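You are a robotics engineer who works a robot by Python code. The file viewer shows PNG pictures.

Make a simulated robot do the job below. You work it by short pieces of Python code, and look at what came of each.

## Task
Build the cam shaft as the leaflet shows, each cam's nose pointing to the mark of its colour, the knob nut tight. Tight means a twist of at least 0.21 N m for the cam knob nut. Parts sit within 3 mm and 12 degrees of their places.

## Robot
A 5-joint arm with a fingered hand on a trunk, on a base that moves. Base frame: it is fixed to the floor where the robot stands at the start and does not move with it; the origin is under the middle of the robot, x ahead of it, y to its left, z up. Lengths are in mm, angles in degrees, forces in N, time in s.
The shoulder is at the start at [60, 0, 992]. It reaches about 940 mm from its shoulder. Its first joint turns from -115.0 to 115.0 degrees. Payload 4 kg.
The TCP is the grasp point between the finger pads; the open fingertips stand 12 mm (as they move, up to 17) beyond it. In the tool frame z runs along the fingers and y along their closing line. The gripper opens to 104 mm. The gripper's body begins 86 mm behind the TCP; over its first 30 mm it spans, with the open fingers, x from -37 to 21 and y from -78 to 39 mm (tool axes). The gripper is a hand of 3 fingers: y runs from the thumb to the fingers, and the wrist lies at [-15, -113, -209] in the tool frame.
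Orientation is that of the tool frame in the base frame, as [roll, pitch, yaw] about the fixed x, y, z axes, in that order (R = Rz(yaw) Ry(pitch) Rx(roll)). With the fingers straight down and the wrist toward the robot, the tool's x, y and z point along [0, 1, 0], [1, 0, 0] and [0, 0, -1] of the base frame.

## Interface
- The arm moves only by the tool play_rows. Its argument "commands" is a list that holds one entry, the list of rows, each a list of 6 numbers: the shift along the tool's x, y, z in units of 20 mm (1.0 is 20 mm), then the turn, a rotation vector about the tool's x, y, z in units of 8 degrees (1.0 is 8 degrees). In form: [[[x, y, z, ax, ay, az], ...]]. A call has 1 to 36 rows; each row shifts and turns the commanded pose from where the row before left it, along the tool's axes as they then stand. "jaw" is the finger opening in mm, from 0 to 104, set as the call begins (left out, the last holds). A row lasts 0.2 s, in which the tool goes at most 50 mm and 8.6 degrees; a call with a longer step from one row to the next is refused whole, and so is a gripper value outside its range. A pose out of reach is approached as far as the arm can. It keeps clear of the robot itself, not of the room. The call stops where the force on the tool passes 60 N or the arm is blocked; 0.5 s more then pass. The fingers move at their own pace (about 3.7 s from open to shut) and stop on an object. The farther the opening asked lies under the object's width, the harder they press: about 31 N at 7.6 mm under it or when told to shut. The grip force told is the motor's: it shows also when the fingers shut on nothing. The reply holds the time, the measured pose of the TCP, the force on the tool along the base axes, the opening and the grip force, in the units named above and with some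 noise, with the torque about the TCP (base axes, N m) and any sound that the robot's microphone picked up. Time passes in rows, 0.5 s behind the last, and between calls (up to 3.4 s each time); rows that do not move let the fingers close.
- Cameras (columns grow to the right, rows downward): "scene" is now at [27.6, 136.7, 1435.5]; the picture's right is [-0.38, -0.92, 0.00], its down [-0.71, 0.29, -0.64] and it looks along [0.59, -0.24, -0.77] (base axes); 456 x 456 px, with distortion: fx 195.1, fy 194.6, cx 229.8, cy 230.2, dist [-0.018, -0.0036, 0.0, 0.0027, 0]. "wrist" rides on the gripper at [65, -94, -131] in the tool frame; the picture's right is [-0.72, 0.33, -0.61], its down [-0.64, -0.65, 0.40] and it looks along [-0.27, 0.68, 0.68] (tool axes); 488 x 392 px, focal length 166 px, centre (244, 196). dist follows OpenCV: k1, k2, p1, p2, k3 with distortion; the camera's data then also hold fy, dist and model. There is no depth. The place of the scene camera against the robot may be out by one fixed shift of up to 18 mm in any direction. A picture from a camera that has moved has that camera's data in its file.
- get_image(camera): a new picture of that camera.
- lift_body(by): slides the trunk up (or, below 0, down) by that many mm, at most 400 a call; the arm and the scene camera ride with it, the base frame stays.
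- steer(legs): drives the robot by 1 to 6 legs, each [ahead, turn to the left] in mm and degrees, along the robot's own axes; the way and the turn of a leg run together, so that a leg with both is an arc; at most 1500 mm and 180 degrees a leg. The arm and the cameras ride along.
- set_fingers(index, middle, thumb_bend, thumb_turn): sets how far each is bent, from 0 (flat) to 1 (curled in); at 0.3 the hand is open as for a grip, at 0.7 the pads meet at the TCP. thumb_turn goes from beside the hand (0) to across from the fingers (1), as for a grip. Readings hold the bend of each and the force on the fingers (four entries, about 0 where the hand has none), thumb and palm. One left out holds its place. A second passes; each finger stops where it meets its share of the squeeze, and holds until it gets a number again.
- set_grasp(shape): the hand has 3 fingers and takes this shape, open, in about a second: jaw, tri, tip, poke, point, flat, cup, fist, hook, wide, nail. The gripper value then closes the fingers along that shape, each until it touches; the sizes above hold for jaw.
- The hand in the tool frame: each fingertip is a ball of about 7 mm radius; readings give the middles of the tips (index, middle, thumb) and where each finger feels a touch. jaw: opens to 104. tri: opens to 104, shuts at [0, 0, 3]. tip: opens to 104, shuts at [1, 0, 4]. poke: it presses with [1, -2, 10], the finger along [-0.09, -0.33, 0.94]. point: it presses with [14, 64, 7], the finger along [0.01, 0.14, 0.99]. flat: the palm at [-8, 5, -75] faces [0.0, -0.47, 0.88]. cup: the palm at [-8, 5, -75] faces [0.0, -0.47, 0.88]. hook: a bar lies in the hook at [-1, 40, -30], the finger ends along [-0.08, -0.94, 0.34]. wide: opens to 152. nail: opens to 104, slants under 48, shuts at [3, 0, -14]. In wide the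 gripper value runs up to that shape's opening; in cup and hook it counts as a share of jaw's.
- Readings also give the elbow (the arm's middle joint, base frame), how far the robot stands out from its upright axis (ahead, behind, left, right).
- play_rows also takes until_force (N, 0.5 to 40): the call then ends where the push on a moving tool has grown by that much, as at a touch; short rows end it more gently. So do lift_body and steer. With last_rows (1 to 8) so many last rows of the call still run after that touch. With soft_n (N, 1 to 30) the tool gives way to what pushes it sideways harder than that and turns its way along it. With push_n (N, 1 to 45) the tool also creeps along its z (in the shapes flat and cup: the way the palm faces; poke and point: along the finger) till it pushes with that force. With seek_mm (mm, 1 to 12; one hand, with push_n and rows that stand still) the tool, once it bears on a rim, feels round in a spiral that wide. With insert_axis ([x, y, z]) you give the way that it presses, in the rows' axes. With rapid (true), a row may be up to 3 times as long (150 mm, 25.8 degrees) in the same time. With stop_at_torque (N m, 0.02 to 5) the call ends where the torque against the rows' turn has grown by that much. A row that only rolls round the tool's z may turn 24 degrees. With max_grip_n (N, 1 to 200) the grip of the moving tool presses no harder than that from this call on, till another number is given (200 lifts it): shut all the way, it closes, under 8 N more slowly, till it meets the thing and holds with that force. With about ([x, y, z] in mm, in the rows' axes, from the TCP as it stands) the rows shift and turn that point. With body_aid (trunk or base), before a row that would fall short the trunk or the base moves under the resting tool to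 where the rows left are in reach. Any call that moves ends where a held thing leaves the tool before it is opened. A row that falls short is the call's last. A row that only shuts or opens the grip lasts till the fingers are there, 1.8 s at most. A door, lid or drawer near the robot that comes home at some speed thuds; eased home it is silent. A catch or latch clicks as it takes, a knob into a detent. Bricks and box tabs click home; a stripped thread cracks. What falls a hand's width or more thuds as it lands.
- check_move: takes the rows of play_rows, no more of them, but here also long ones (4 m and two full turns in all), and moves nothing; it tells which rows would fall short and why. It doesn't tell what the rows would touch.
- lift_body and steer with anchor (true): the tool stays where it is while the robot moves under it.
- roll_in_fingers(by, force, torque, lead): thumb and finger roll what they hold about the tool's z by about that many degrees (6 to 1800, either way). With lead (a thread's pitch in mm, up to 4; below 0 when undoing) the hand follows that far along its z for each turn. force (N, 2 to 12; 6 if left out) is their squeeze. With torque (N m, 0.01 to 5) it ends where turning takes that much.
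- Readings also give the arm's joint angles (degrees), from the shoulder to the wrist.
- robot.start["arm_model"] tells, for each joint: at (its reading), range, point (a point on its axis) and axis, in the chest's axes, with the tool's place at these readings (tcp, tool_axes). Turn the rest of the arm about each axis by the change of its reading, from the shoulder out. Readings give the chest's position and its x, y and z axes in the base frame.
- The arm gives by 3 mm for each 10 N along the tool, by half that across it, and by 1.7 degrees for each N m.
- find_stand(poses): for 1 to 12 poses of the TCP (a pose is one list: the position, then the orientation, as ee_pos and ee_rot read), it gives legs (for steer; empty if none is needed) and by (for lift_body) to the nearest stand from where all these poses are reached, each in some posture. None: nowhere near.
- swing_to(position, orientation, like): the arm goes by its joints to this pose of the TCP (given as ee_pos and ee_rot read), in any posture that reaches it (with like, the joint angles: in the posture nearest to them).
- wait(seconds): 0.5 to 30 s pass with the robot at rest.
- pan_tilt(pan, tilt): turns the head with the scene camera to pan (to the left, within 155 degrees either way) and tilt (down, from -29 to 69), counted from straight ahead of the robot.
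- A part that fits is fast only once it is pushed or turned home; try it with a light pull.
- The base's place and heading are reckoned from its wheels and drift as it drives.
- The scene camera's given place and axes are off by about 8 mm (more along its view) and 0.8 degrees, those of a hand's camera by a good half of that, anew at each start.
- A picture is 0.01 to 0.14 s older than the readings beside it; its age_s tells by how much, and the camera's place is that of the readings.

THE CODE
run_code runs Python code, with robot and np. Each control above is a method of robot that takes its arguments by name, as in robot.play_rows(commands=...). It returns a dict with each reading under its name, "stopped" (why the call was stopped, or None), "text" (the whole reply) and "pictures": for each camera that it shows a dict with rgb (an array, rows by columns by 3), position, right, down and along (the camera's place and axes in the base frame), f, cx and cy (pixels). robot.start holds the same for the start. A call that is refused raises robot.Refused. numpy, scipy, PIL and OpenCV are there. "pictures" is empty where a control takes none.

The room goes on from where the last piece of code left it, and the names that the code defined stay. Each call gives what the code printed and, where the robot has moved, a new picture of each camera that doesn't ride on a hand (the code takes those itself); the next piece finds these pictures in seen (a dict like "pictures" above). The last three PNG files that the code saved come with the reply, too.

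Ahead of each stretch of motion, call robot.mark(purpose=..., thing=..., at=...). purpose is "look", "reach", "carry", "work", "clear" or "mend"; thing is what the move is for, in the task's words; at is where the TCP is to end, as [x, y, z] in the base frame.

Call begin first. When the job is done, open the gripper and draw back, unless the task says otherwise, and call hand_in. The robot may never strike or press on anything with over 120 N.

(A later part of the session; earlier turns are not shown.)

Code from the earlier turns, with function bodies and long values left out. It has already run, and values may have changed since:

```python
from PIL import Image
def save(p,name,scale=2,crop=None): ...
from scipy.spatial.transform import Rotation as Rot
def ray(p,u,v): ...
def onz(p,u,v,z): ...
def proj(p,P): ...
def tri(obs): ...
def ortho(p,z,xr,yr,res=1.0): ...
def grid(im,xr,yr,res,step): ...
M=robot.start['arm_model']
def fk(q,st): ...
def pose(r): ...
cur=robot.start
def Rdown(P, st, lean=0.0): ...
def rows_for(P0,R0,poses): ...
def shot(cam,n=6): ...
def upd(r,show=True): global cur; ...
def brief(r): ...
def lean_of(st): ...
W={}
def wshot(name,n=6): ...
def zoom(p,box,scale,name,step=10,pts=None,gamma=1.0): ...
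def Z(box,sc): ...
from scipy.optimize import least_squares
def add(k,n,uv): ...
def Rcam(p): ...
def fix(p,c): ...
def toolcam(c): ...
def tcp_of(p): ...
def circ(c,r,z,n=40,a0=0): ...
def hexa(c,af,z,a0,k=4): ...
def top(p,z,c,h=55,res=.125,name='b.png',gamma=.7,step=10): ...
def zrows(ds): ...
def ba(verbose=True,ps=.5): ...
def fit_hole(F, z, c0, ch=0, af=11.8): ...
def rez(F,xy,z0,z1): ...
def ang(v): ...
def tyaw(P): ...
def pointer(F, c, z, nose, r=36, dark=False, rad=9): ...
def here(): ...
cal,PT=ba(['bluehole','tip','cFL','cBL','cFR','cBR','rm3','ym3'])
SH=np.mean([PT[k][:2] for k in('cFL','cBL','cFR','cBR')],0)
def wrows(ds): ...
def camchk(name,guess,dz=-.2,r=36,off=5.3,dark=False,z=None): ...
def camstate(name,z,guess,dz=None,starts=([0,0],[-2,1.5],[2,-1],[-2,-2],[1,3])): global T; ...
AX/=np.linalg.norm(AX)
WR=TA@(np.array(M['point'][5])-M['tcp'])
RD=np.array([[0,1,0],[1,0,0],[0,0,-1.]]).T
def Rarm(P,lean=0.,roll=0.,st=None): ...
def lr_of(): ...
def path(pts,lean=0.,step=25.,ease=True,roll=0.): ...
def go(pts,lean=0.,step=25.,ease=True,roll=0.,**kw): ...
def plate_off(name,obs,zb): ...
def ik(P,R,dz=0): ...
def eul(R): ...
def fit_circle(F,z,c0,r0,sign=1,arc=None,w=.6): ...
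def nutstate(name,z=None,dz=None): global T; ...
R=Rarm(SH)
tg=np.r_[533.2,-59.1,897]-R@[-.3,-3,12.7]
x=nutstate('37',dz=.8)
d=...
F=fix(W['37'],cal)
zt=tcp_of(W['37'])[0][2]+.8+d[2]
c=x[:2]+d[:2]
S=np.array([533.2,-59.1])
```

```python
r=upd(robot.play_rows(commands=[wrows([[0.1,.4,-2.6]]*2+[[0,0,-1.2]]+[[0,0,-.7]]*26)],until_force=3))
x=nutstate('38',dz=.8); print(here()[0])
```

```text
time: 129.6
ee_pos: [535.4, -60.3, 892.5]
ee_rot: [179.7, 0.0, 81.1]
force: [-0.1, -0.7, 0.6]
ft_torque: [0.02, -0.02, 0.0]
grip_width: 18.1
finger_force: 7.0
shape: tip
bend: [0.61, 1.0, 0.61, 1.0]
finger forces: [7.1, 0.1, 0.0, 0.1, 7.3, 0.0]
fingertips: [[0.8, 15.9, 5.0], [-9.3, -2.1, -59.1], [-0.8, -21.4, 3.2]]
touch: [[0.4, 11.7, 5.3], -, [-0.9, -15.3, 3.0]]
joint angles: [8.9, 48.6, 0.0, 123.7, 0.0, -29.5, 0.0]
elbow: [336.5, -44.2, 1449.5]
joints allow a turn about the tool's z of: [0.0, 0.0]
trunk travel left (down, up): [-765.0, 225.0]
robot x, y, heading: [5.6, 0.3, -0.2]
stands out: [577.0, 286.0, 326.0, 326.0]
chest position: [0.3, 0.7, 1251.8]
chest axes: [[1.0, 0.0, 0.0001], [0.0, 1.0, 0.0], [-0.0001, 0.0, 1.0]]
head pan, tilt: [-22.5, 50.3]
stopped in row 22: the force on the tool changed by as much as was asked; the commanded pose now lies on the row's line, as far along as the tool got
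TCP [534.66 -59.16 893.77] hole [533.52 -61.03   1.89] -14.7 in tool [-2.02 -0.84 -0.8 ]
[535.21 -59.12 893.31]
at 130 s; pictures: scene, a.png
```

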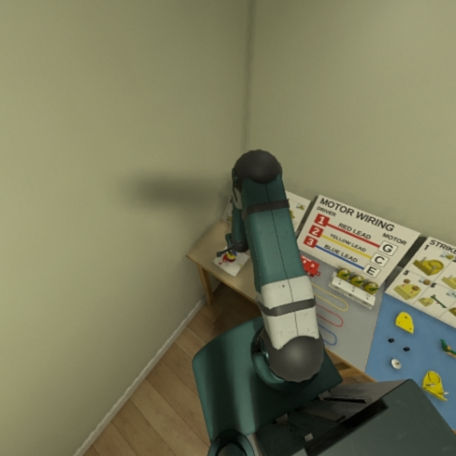

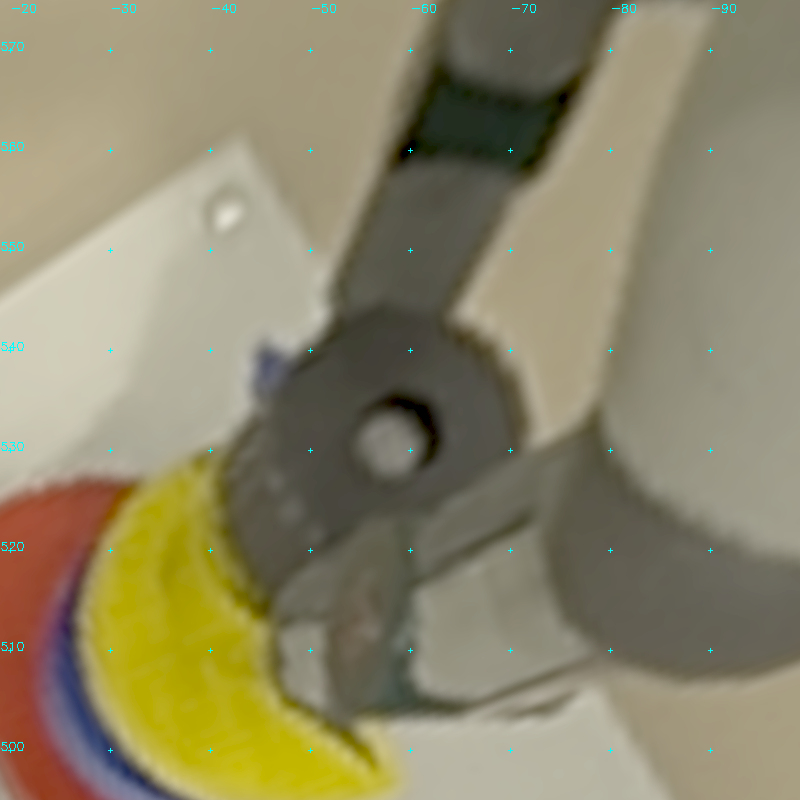

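```python
robot.mark(purpose='work',thing='knob nut',at=[535,-59,888])
r=upd(robot.roll_in_fingers(by=240,force=6,lead=2.0))
x=nutstate('39',894.5); print(here()[0])
def side(names,box=(205,212,255,258),sc=12,name='b.png'):
    ims=[np.array(Image.fromarray((255*(W[n]['rgb']/255.)**.5).astype(np.uint8)).crop(box).resize(((box[2]-box[0])*sc,(box[3]-box[1])*sc),Image.BICUBIC)) for n in names]
    Image.fromarray(np.concatenate(ims,1)).save(name)
side(['38','39'])
```

```text
time: 144.3
ee_pos: [534.8, -59.8, 891.8]
ee_rot: [179.7, 0.0, 81.1]
force: [-1.3, 0.3, 0.6]
ft_torque: [0.01, -0.04, 0.02]
grip_width: 26.7
finger_force: 0.0
shape: tip
bend: [0.59, 0.96, 0.6, 1.0]
finger forces: [0.0, 0.1, 0.0, 0.1, 0.0, 0.1]
fingertips: [[5.5, 20.0, 5.5], [-9.4, -2.9, -51.8], [-6.4, -24.3, 2.5]]
joint angles: [8.9, 48.9, 0.0, 123.5, 0.0, -29.6, 0.0]
elbow: [338.2, -44.2, 1444.8]
trunk travel left (down, up): [-765.0, 225.0]
robot x, y, heading: [5.6, 0.3, -0.2]
stands out: [582.0, 286.0, 326.0, 326.0]
chest position: [0.4, 0.8, 1251.8]
chest axes: [[1.0, 0.0002, 0.0], [-0.0002, 1.0, -0.0001], [0.0, 0.0001, 1.0]]
head pan, tilt: [-22.5, 50.3]
fingers rolled: 239.0
strokes: 7
TCP [535.11 -59.95 892.32] hole [534.44 -57.91   1.05] -19.7 in tool [ 1.9  -0.97 -2.18]
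[535.36 -59.16 892.  ]
at 144 s; pictures: scene, a.png, b.png
```

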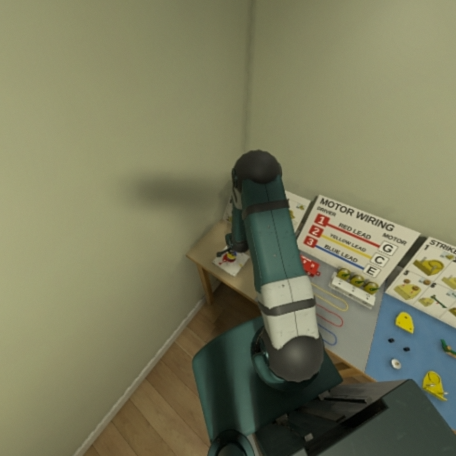

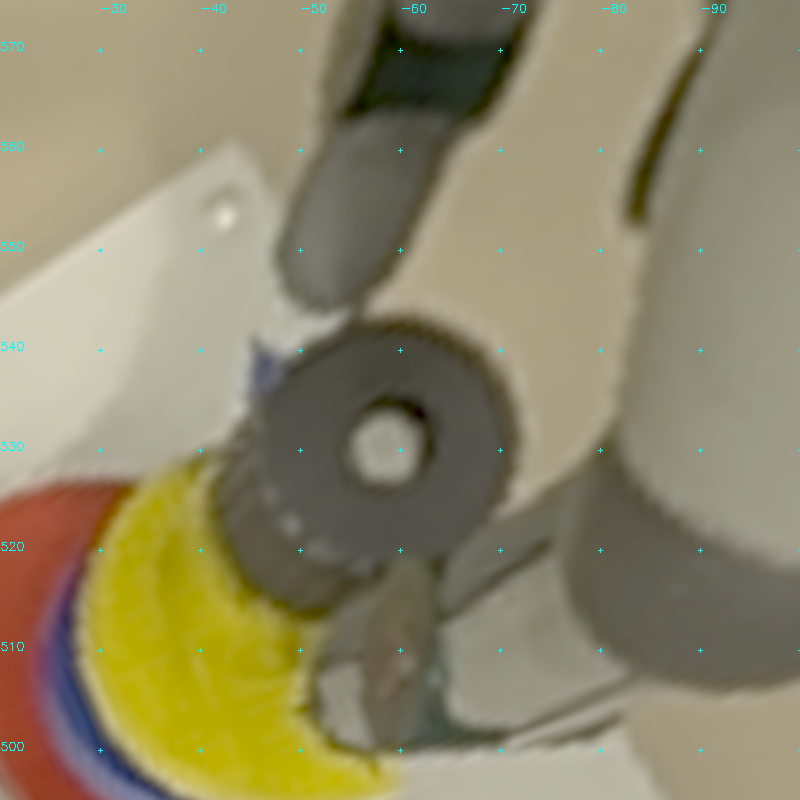

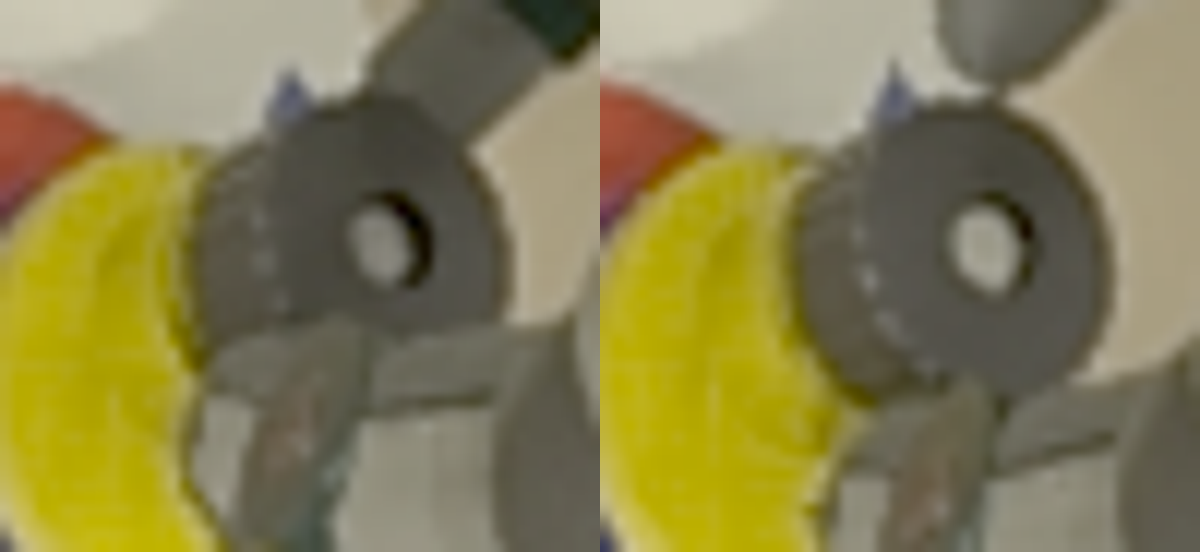

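```python
r=upd(robot.roll_in_fingers(by=1100,force=7,lead=1.9))
x=nutstate('40',889); print(here()[0]); side(['39','40'])
```

```text
time: 194.6
ee_pos: [537.2, -59.8, 885.7]
ee_rot: [179.8, 0.0, 81.1]
force: [-0.5, -0.1, 0.1]
mean force: [0.56, 0.1, 0.02]
ft_torque: [-0.02, 0.02, 0.01]
grip_width: 20.3
finger_force: 8.9
shape: tip
bend: [0.63, 0.98, 0.6, 1.0]
finger forces: [9.0, 0.0, 0.1, 0.0, 8.9, 0.0]
fingertips: [[-0.2, 14.6, 4.1], [-8.9, -3.5, -55.1], [0.0, -20.4, 2.5]]
touch: [[0.0, 11.0, 3.1], -, [-0.3, -16.0, 2.8]]
joint angles: [8.9, 49.7, 0.0, 123.1, 0.0, -30.0, 0.0]
elbow: [340.0, -43.1, 1443.1]
trunk travel left (down, up): [-765.0, 225.0]
robot x, y, heading: [5.6, 0.3, -0.2]
stands out: [578.0, 286.0, 326.0, 326.0]
chest position: [0.5, 0.7, 1251.8]
chest axes: [[1.0, 0.0, -0.0001], [0.0, 1.0, 0.0], [0.0001, 0.0, 1.0]]
head pan, tilt: [-22.5, 50.3]
fingers rolled: 892.0
strokes: 22
stopped: the wrist has no room to roll
TCP [534.95 -58.3  887.16] hole [537.68 -65.27   3.98] -22.2 in tool [-6.45  3.8  -1.82]
[536.16 -58.75 886.79]
at 195 s; pictures: scene, a.png, b.png
```

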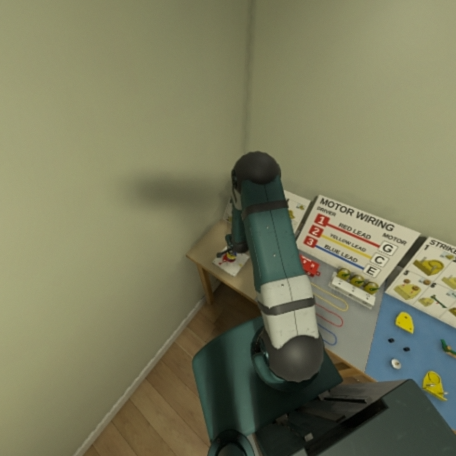

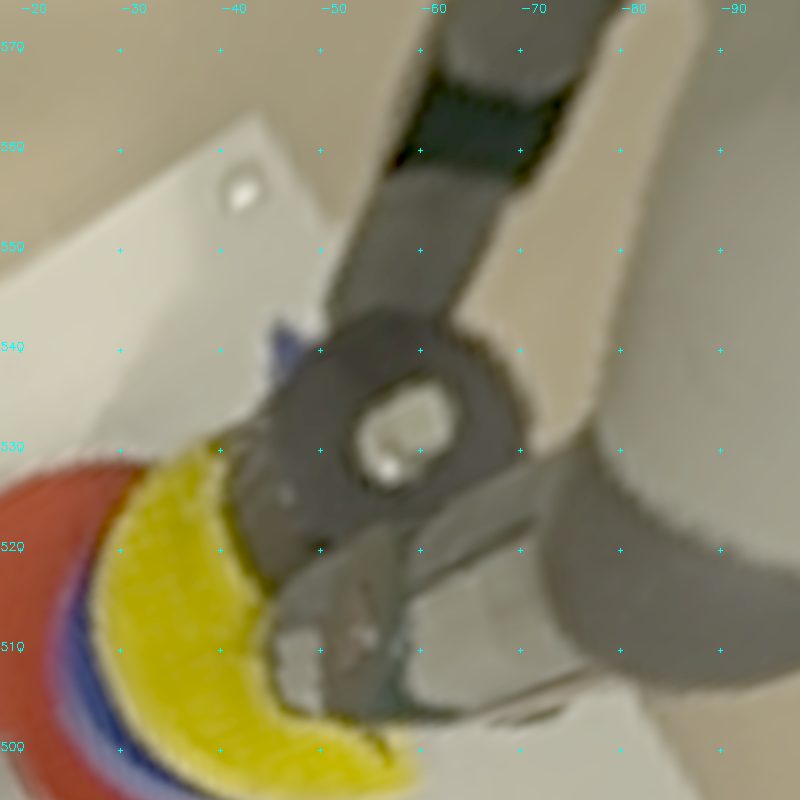

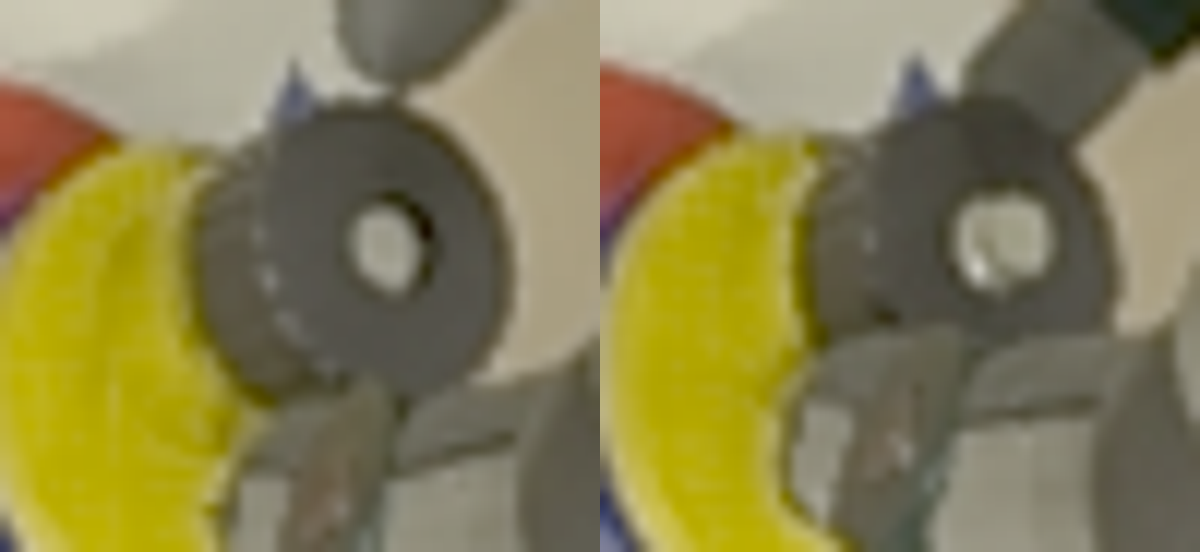

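```python
PIV=np.array([0,-2.6,3.0])
P0,R0=here(); NC=P0+R0@PIV; YAW0=ang(R0[:2,1]); print(NC,YAW0)
def twist_pose(psi):
    # pinch line level and turned clockwise by psi; lean about it so that the five joints can follow
    def mk(b): 
        R=Rot.from_euler('z',YAW0-psi,degrees=True).as_matrix()@RD@Rot.from_euler('y',b,degrees=True).as_matrix(); return NC-R@PIV,R
    o=np.array(cur['chest position'])+M['point'][0]
    def res(b):
        P,R=mk(b[0]); w=(P+R@WR-o)[:2]; a=(R@AX)[:2]; return [(w[0]*a[1]-w[1]*a[0])/np.linalg.norm(w)]
    return mk(least_squares(res,[0.]).x[0])
def twist_rows(a,b,step):
    n=int(np.ceil(abs(b-a)/step)); return rows_for(*twist_pose(a),[twist_pose(x) for x in np.linspace(a,b,n+1)[1:]])
rows=twist_rows(0,18,1.2); print(np.array(rows)[[0,-1]]); print(robot.check_move(commands=[rows])['text'])
r=brief(robot.play_rows(commands=[[[0]*6]],jaw=0,max_grip_n=24)); print(cur['fingertips'],cur['finger forces'])
r=upd(robot.play_rows(commands=[rows],stop_at_torque=.24))
print('psi',YAW0-ang(pose(cur)[1][:2,1])); x=nutstate('41',888); side(['40','41'])
```

```text
[533.6  -58.35 883.78] -8.900000000000013
[[-0.   -0.    0.   -0.    0.1   0.15]
 [-0.01 -0.   -0.   -0.03  0.12  0.15]]
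every row is in reach
fingertips at the last pose, as now bent (base frame): [[549.0, -67.0, 883.0], [523.0, -78.0, 938.0], [517.0, -51.0, 883.0]]
t 195.3 P [537.1, -60.2, 885.6] rot [179.8, 0.0, 81.0] F [0.3, -1.1, -0.6] T [0.03, 0.01, -0.06] w 18.2 ff 23.6 stop None
    mean force: [-0.19, -0.2, -0.01]
    touch: [[1.3, 10.7, 3.9], -, [0.2, -15.8, 2.9]]
[[0.7, 15.3, 3.3], [-9.0, -2.0, -58.1], [0.0, -20.4, 2.5]] [21.6, 0.0, 0.0, 0.0, 21.7, 0.0]
time: 200.2
ee_pos: [543.7, -62.0, 886.5]
ee_rot: [179.3, -13.1, 63.3]
force: [8.1, -1.1, -3.1]
ft_torque: [0.0, -0.03, 0.02]
grip_width: 5.4
finger_force: 23.7
shape: tip
bend: [0.71, 1.0, 0.73, 0.98]
finger forces: [0.0, 0.0, 0.0, 0.0, 0.1, 0.0]
fingertips: [[0.9, 5.2, 2.5], [-9.2, -2.6, -58.7], [11.2, 5.1, -4.0]]
joint angles: [10.3, 51.0, 0.0, 123.5, 0.0, -34.2, 20.9]
elbow: [343.0, -51.7, 1435.3]
joints allow a turn about the tool's z of: [0.0, 0.0]
trunk travel left (down, up): [-764.0, 226.0]
robot x, y, heading: [5.4, 0.3, -0.2]
stands out: [579.0, 286.0, 326.0, 326.0]
chest position: [1.0, -0.5, 1251.3]
chest axes: [[1.0, -0.0004, -0.0012], [0.0004, 1.0, 0.0001], [0.0012, -0.0001, 1.0]]
head pan, tilt: [-22.5, 50.3]
stopped in row 15: the held thing left the tool; the commanded pose is now the measured one
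psi 17.958663403902516
TCP [545.59 -61.82 887.89] hole [539.03 -61.79   1.22] -31.1 in tool [-2.83 -5.86 -0.85]
at 200 s; pictures: scene, a.png, b.png
```

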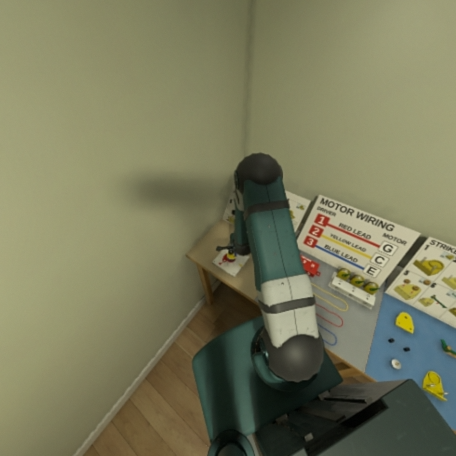

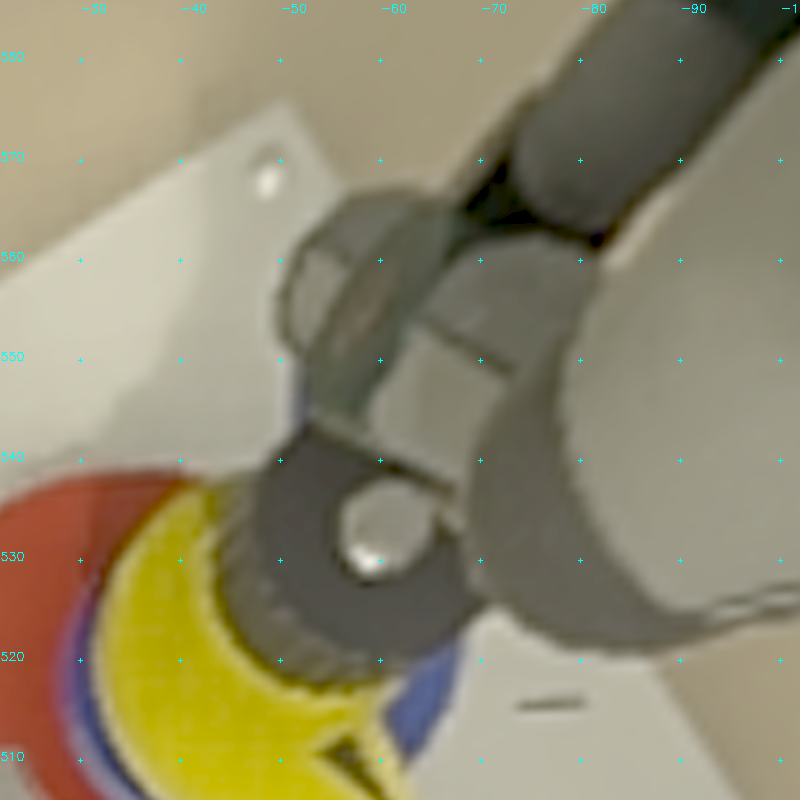

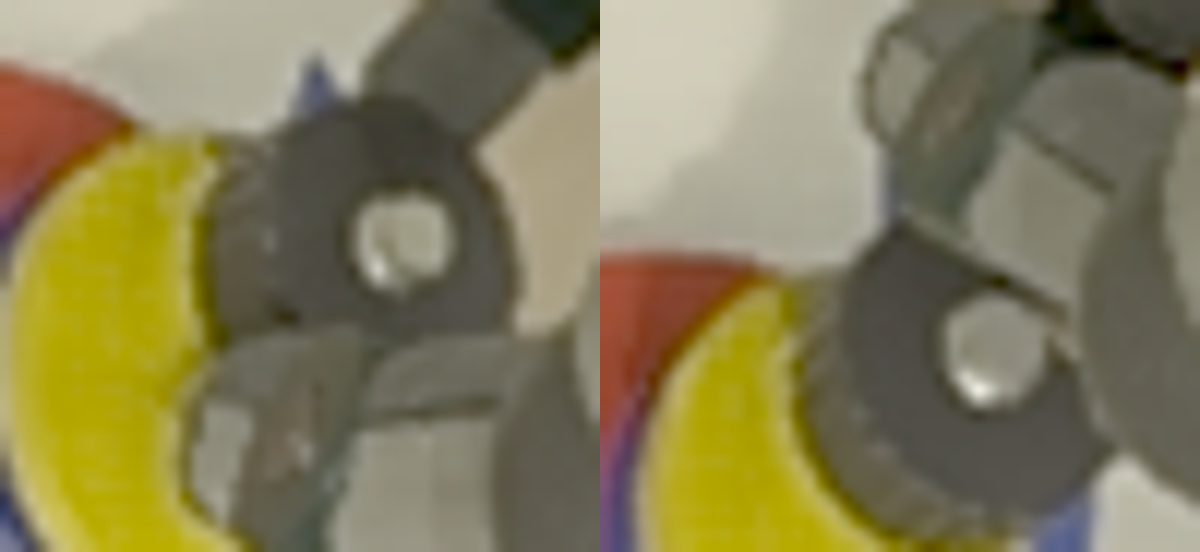

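```python
robot.mark(purpose='mend',thing='knob nut',at=[535,-59,908])
def goto_pose(poses,ns,**kw):
    P0,R0=here(); L=[]; Pa,Ra=P0,R0
    for (Pb,Rb),n in zip(poses,ns):
        v=Rot.from_matrix(Ra.T@Rb).as_rotvec()
        L+=[(Pa+(Pb-Pa)*k/n,Ra@Rot.from_rotvec(v*k/n).as_matrix()) for k in range(1,n+1)]; Pa,Ra=Pb,Rb
    return brief(robot.play_rows(commands=[rows_for(P0,R0,L)],**kw))
brief(robot.play_rows(commands=[wrows([[2,-.5,1.5],[1,0,5],[0,0,8],[-2,0,8]])],max_grip_n=3)); print(cur['fingertips'])
upd(robot.set_grasp(shape='tri'))
p=wshot('42'); zoom(p,(130,170,290,340),7,'b.png',gamma=.7)
```

```text
t 201.6 P [542.3, -62.3, 910.3] rot [179.6, -13.0, 63.2] F [-0.7, 0.3, -0.4] T [0.03, -0.01, 0.0] w 0.0 ff 0.1 stop None
[[1.1, 1.5, 3.0], [-8.6, -3.9, -47.4], [1.4, -12.3, 2.5]]
time: 202.5
ee_pos: [542.4, -62.4, 910.5]
ee_rot: [179.6, -13.0, 63.2]
force: [-0.3, -0.3, -1.0]
ft_torque: [-0.01, 0.01, -0.02]
grip_width: 96.9
finger_force: 0.0
shape: tri
bend: [0.34, 0.36, 0.32, 0.97]
finger forces: [0.0, 0.0, 0.0, 0.0, 0.0, 0.0]
fingertips: [[5.7, 52.5, 5.1], [-9.3, 50.4, 4.8], [-0.1, -57.6, 1.9]]
joint angles: [10.4, 46.9, 0.0, 125.4, 0.0, -31.7, 20.8]
elbow: [329.6, -50.3, 1456.7]
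trunk travel left (down, up): [-764.0, 226.0]
robot x, y, heading: [5.6, 0.3, -0.2]
stands out: [604.0, 286.0, 326.0, 326.0]
chest position: [0.9, 0.5, 1251.3]
chest axes: [[1.0, 0.0, 0.0], [0.0, 1.0, 0.0], [0.0, 0.0, 1.0]]
head pan, tilt: [-22.5, 50.3]
at 203 s; pictures: scene, b.png
```

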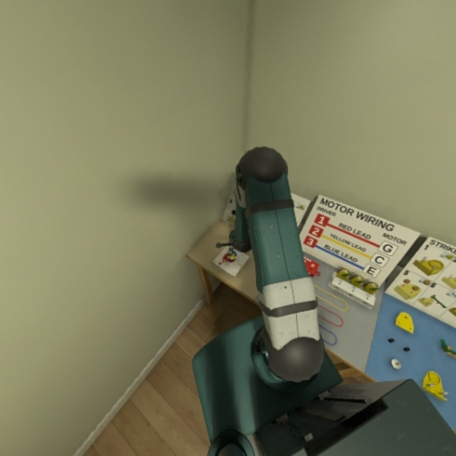

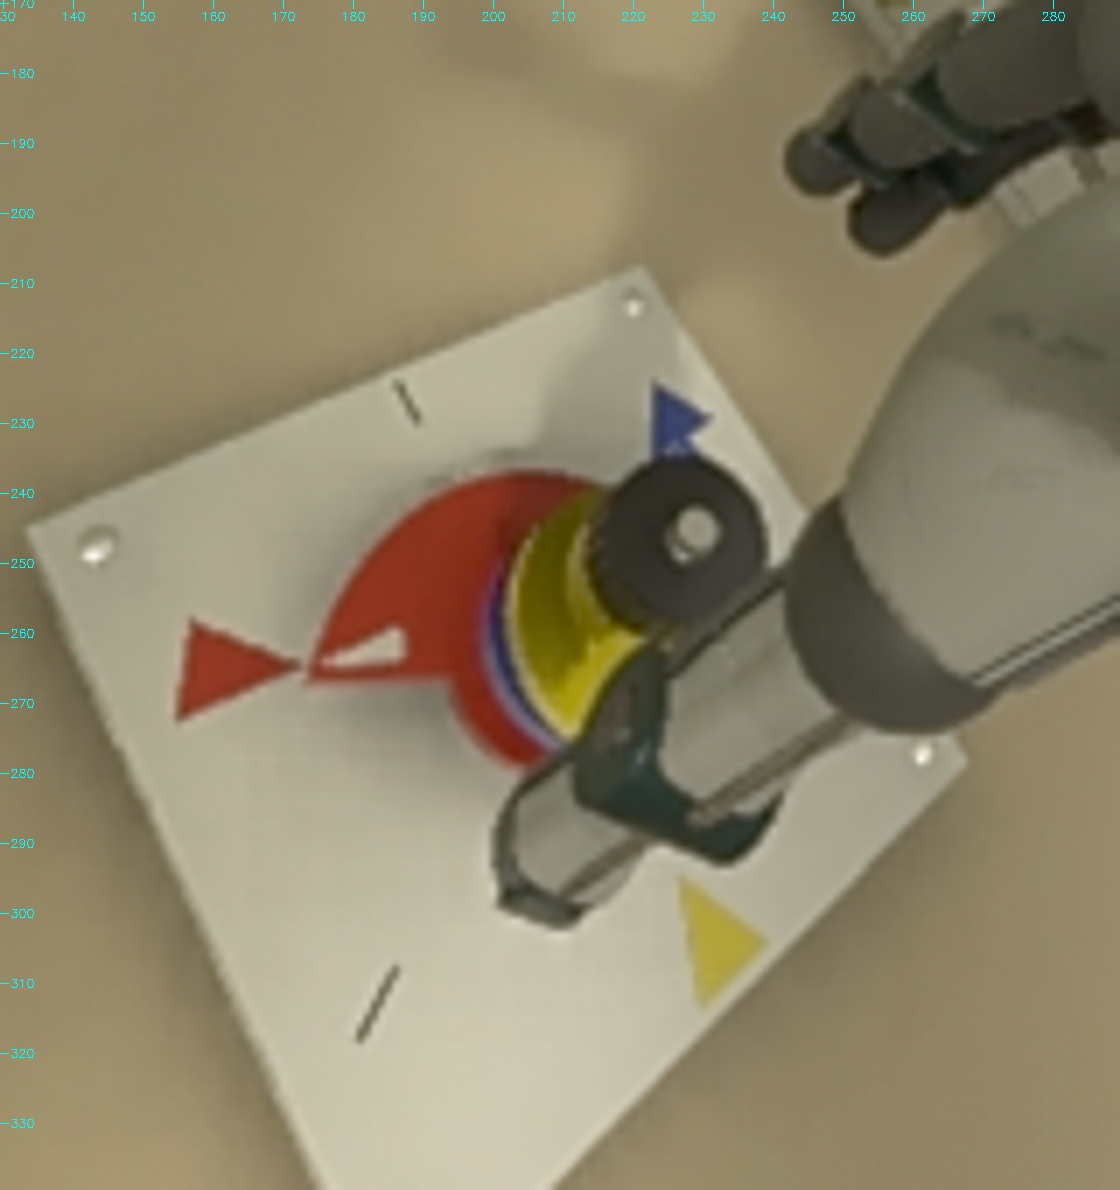

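```python
d=plate_off('42',{'cFL':(25,527),'sFL':(98,546),'rm1':(191,616),'rm2':(176,725),'rm3':(306,665),'tF':(378,1003),'ym1':(702,1010),'ym2':(769,942),'ym3':(679,873),'cBR':(968,762),'sBR':(923,753),'cBL':(641,264),'sBL':(634,304),'tL':(408,402)},Z((130,170),7))
F=fix(W['42'],cal); F['position']=F['position']+d; print(d,tcp_of(W['42'])[0]+d,here()[0])
for z in(885,887,889): print(z,fit_circle(F,z,S,13,arc=np.arange(-120,30,5)),fit_circle(F,z,S,4,sign=-1,arc=np.arange(60,200,5))[0])
zoom(F,(195,220,255,275),18,'a.png',gamma=.5,pts=proj(F,np.concatenate([circ(S,13.1,887.5),circ(S,13.1,874.5),circ(S,13,862.5),circ(S,3,891,12)])))
```

```text
[ 0.48  1.28 -0.43] [542.9  -60.67 910.7 ] [543.12 -61.65 910.73]
885 (array([534.77, -60.91,  12.67]), np.float64(-59.00881327679182)) [530.65 -58.49   0.8 ]
887 (array([534.03, -60.07,  12.52]), np.float64(-59.59638559828719)) [529.97 -57.68   0.79]
889 (array([533.31, -59.25,  12.35]), np.float64(-60.19445240736749)) [529.29 -56.88   0.79]
at 203 s; pictures: a.png
```

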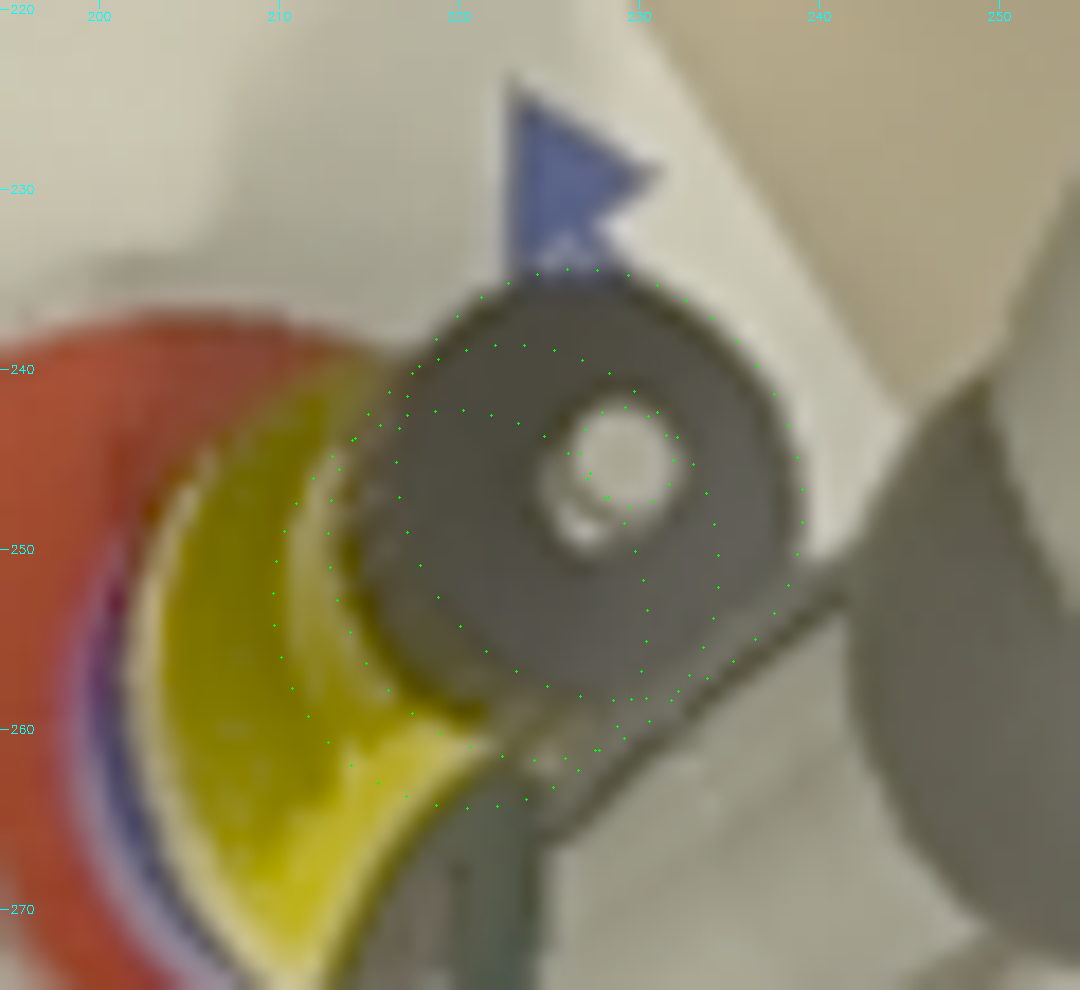

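```python
PIV=np.array([-1,-1.8,3.3]); NC=np.array([533.3,-59.3,881.3]); YAW0=tyaw(NC)
Pg,Rg=twist_pose(-9)
robot.mark(purpose='reach',thing='knob nut',at=Pg.tolist())
goto_pose([(Pg+[0,0,17],twist_pose(-5)[1]),(Pg,Rg)],[6,4],jaw=42,max_grip_n=20); print(cur['fingertips'])
p=wshot('43'); F=fix(p,cal); P,R=tcp_of(p); x,q=fit_circle(F,888.7,S,12.4,arc=np.arange(-120,-20,5)); print(P,here()[0],x,R.T@(np.r_[x[:2],881.3]-P))
T=top(F,888.7,S.round(),h=40,res=.1,name='a.png',gamma=.5)
```

```text
t 205.1 P [533.1, -57.1, 883.3] rot [179.7, 6.0, 89.9] F [-0.4, 0.7, -1.2] T [-0.03, -0.04, -0.04] w 40.7 ff 0.1 stop None
[[9.4, 27.7, 3.7], [-9.1, 27.7, 3.9], [-0.7, -30.1, 2.9]]
[534.35 -58.11 884.46] [534.06 -57.39 883.83] [532.82 -59.95  12.94] [-1.49 -1.55  3.33]
at 205 s; pictures: scene, a.png
```

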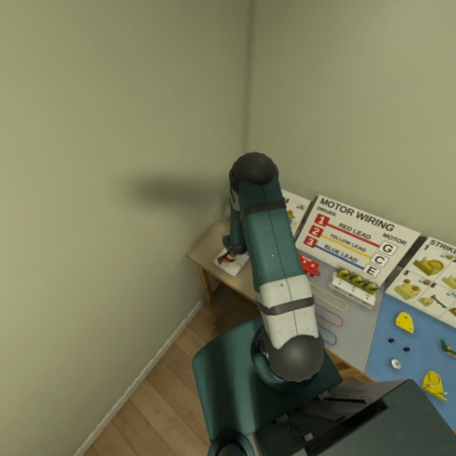

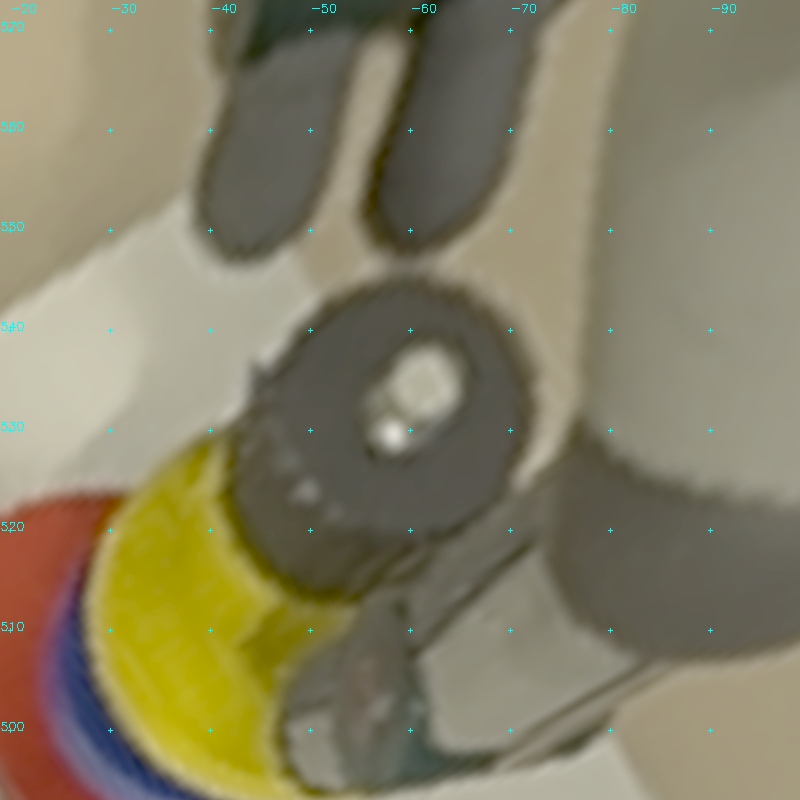

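```python
PIV=np.array([-.3,-1.6,3.3])
robot.mark(purpose='work',thing='knob nut',at=[534.5,-59,884])
brief(robot.play_rows(commands=[[[-1.1/20,0,0,0,0,0]]+[[0]*6]*3],jaw=0,max_grip_n=20)); print(cur['fingertips'],cur['finger forces'])
def tz():
    P,R=pose(cur); t=np.array(cur['ft_torque'])-np.cross(R@PIV/1000,cur['force'])
    print('   psi',round(YAW0-ang(R[:2,1]),1),'torque about nut',t.round(3),'tips',cur['fingertips'],cur['finger forces']); return t[2]
tz(); wshot('44')
r=brief(robot.play_rows(commands=[twist_rows(-9,-3,1.2)],stop_at_torque=.24)); tz()
wshot('45'); side(['44','45'])
```

```text
t 206.3 P [533.3, -59.5, 885.2] rot [179.7, 6.1, 89.8] F [1.0, 0.2, 0.1] T [0.02, -0.06, -0.02] w 18.2 ff 17.0 stop None
    mean force: [0.33, 0.31, 0.26]
    touch: [[7.4, 8.8, 5.2], [-7.1, 12.2, 3.8], [-0.9, -13.6, 2.8]]
[[9.0, 15.2, 5.3], [-9.5, 17.3, 4.4], [0.3, -20.1, 2.4]] [2.9, 2.1, 0.1, 0.0, 4.5, 0.0]
   psi -8.9 torque about nut [ 0.02 -0.06 -0.02] tips [[9.0, 15.2, 5.3], [-9.5, 17.3, 4.4], [0.3, -20.1, 2.4]] [2.9, 2.1, 0.1, 0.0, 4.5, 0.0]
t 207.7 P [532.3, -59.2, 885.2] rot [179.6, 2.1, 83.9] F [-1.4, 3.8, 0.2] T [0.02, 0.01, -0.01] w 17.0 ff 20.0 stop None
    touch: [[8.4, 10.7, 4.4], [-6.4, 12.5, 3.9], [-1.3, -14.2, 3.2]]
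   psi -2.9 torque about nut [ 0.01  0.01 -0.  ] tips [[9.9, 14.5, 3.9], [-8.2, 16.0, 4.3], [-0.9, -18.1, 2.6]] [9.2, 8.5, 0.0, 0.1, 19.1, 0.0]
at 208 s; pictures: scene, b.png
```

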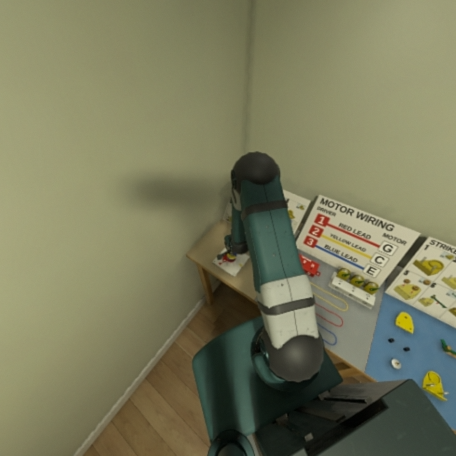

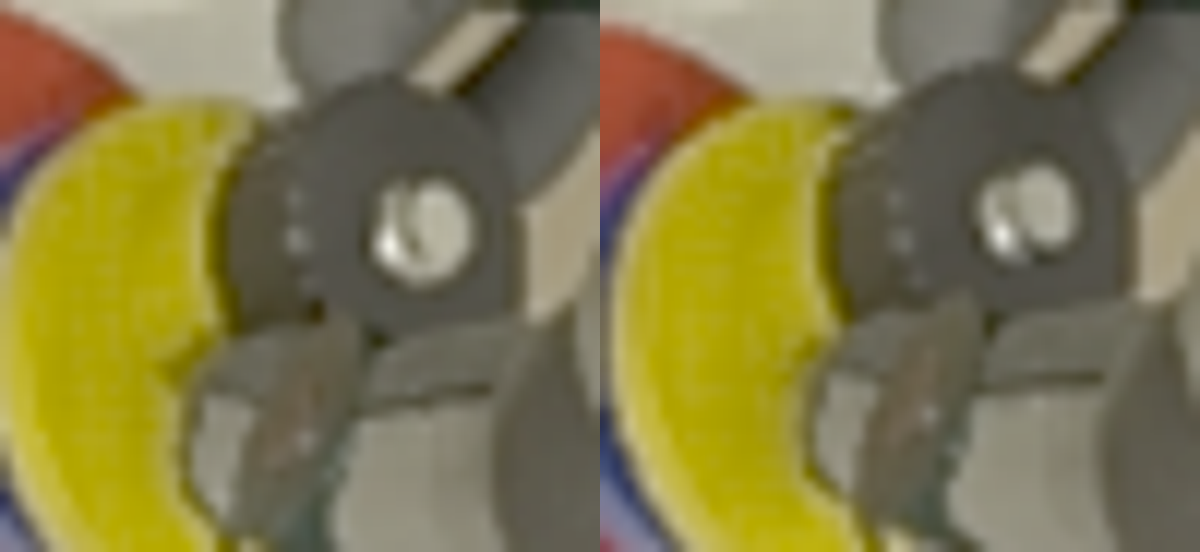

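```python
rows=twist_rows(-3,5,1.35)
for k in range(3): rows[k][0]+=.15/20
r=brief(robot.play_rows(commands=[rows],stop_at_torque=.24)); tz()
wshot('46'); side(['45','46'])
```

```text
t 209.4 P [532.5, -58.8, 884.8] rot [179.7, -3.4, 76.4] F [-1.9, 2.5, 0.8] T [-0.01, 0.04, 0.16] w 17.2 ff 19.8 stop None
    touch: [[7.0, 9.9, 3.9], [-5.7, 12.8, 4.2], [-1.7, -14.7, 2.6]]
   psi 4.6 torque about nut [-0.02  0.03  0.16] tips [[9.9, 14.5, 3.9], [-8.2, 16.0, 4.3], [-2.2, -17.8, 3.3]] [10.2, 9.8, 0.0, 0.0, 20.0, 0.0]
at 209 s; pictures: scene, b.png
```

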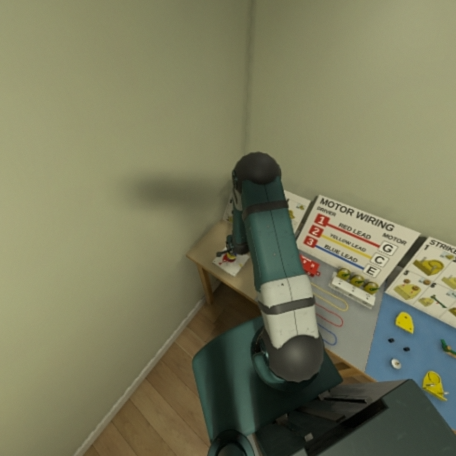

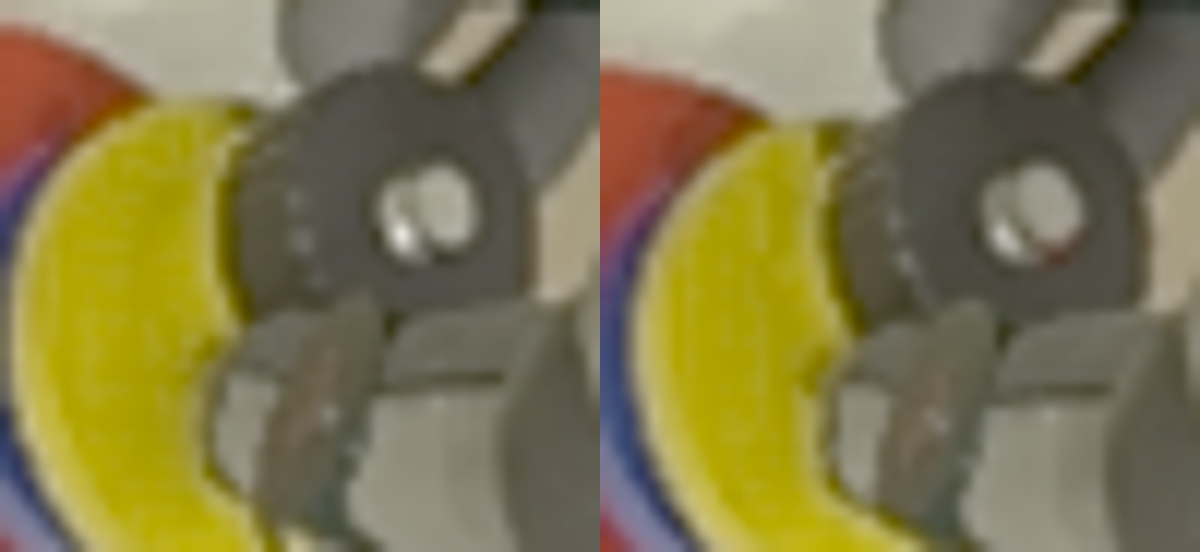

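```python
r=brief(robot.play_rows(commands=[twist_rows(5,10,1.25)],stop_at_torque=.15)); tz()
wshot('47'); side(['46','47'])
```

```text
t 210.6 P [532.6, -58.8, 885.0] rot [179.9, -6.8, 71.4] F [-2.1, 0.6, 0.7] T [-0.05, 0.02, 0.23] w 16.7 ff 19.9 stop None
    touch: [[6.7, 11.0, 2.7], [-7.2, 12.2, 4.1], [-1.9, -14.5, 3.3]]
   psi 9.6 torque about nut [-0.05  0.01  0.23] tips [[9.9, 14.5, 3.9], [-8.2, 16.0, 4.3], [-1.8, -17.8, 2.4]] [10.4, 10.6, 0.1, 0.0, 21.1, 0.0]
at 211 s; pictures: scene, b.png
```

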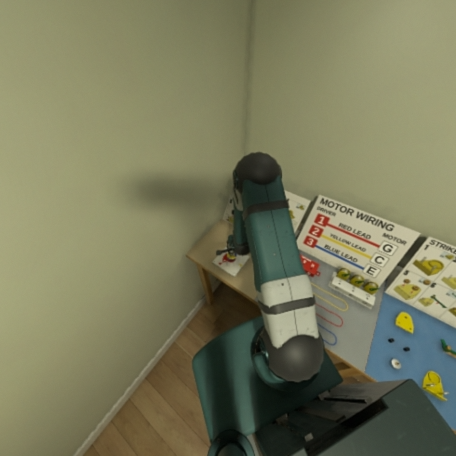

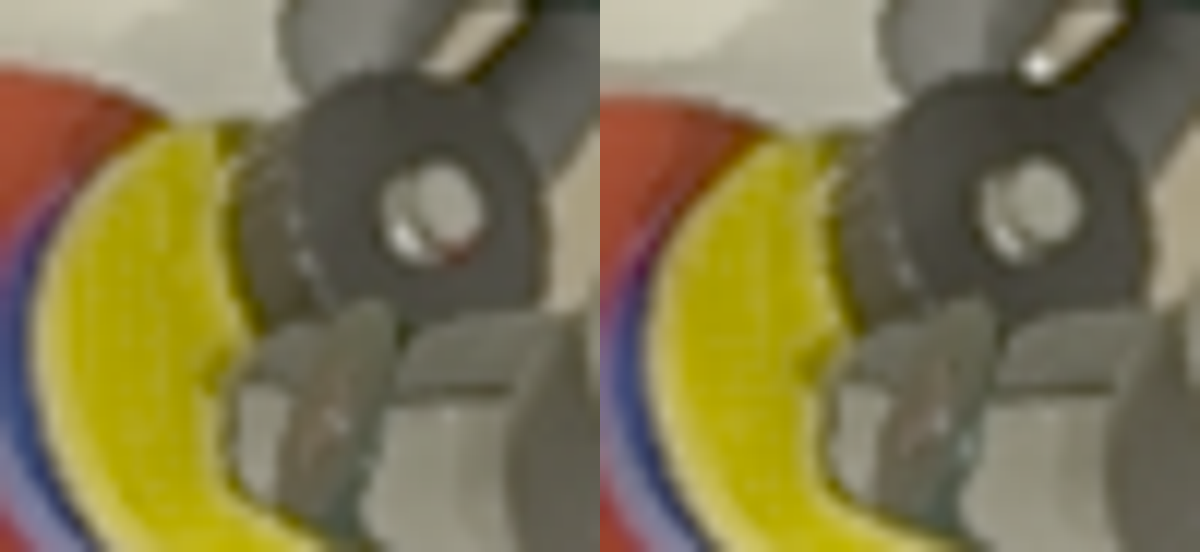

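```python
r=brief(robot.play_rows(commands=[twist_rows(10,15,1.25)],stop_at_torque=.12)); tz()
r=brief(robot.wait(seconds=.5)); tz()
wshot('48'); side(['47','48'])
```

```text
t 211.9 P [532.7, -59.1, 885.0] rot [-180.0, -10.6, 66.4] F [-2.8, -2.0, -0.1] T [-0.1, 0.0, 0.26] w 16.9 ff 19.7 stop None
    touch: [[7.1, 10.5, 3.0], [-6.9, 13.7, 4.3], [0.1, -14.1, 2.8]]
   psi 14.6 torque about nut [-0.09 -0.01  0.26] tips [[9.9, 14.5, 3.9], [-8.2, 16.0, 4.3], [-1.4, -18.7, 2.8]] [10.6, 10.6, 0.0, 0.0, 21.6, 0.0]
t 212.4 P [532.7, -59.2, 885.0] rot [-180.0, -10.6, 66.4] F [-3.9, -1.7, 0.6] T [-0.07, 0.04, 0.24] w 17.0 ff 19.7 stop None
    mean force: [-3.28, -1.12, 0.01]
    touch: [[6.6, 10.1, 3.4], [-7.4, 13.0, 4.1], [-0.5, -14.6, 3.1]]
   psi 14.6 torque about nut [-0.07  0.03  0.23] tips [[9.9, 14.5, 3.9], [-8.2, 16.0, 4.3], [-1.4, -18.7, 2.8]] [10.8, 10.4, 0.1, 0.1, 21.8, 0.0]
at 212 s; pictures: scene, b.png
```

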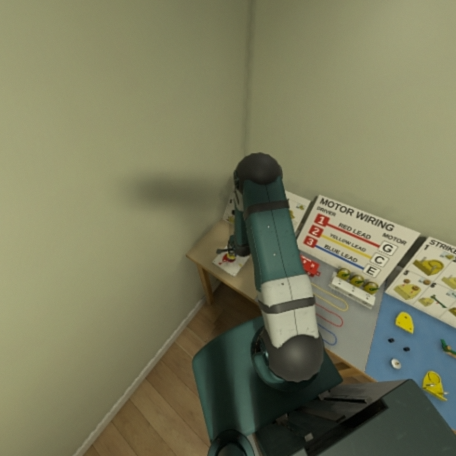

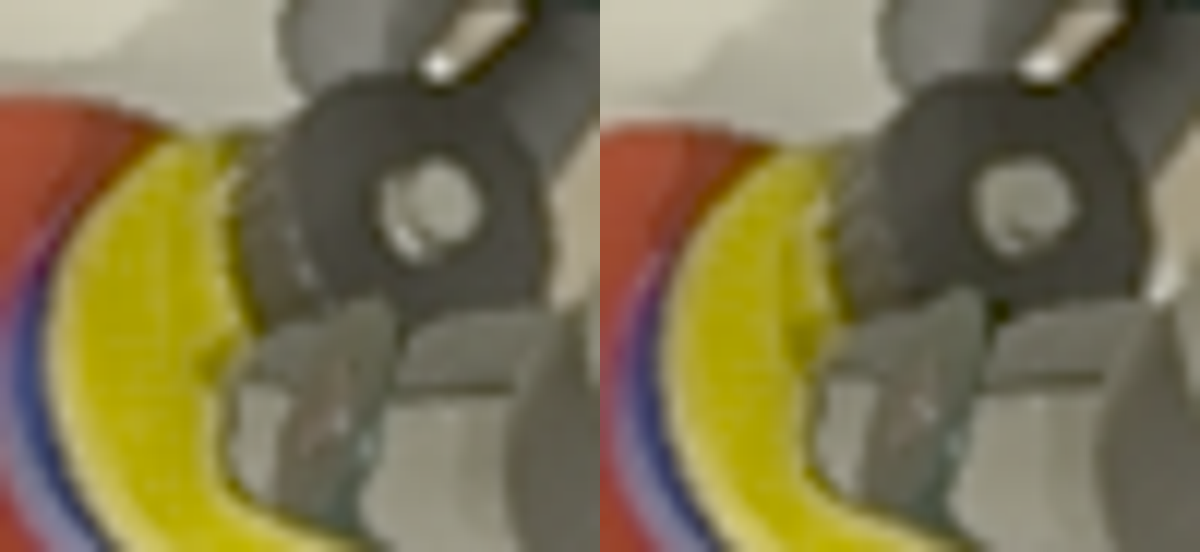

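```python
brief(robot.play_rows(commands=[[[0]*6]],jaw=36))
rows=twist_rows(15,-14,5)
for r_ in rows: r_[2]-=1.3/20/len(rows)
brief(robot.play_rows(commands=[rows])); print(cur['fingertips'])
p=wshot('49'); F=fix(p,cal); P,R=tcp_of(p); x,q=fit_circle(F,888.7,S,12.4,arc=np.arange(-120,-20,5)); print(P,here()[0],x,R.T@(np.r_[x[:2],882.6]-P))
T=top(F,888.7,S.round(),h=40,res=.1,name='a.png',gamma=.5)
```

```text
t 213.7 P [534.0, -60.9, 883.8] rot [179.9, -10.7, 65.9] F [0.6, -0.7, 0.6] T [0.0, 0.05, 0.02] w 36.1 ff 0.1 stop None
    mean force: [-0.97, -0.31, 0.09]
t 215.4 P [534.2, -58.1, 885.4] rot [179.8, 9.7, 94.9] F [0.8, 0.5, 0.5] T [0.01, -0.01, -0.05] w 35.9 ff 0.1 stop None
[[9.5, 24.4, 3.7], [-8.2, 25.7, 4.2], [-0.1, -25.7, 3.0]]
[534.07 -57.11 885.68] [534.3  -57.58 885.4 ] [533.81 -65.29   6.42] [-7.49 -0.99  4.39]
at 215 s; pictures: scene, a.png
```

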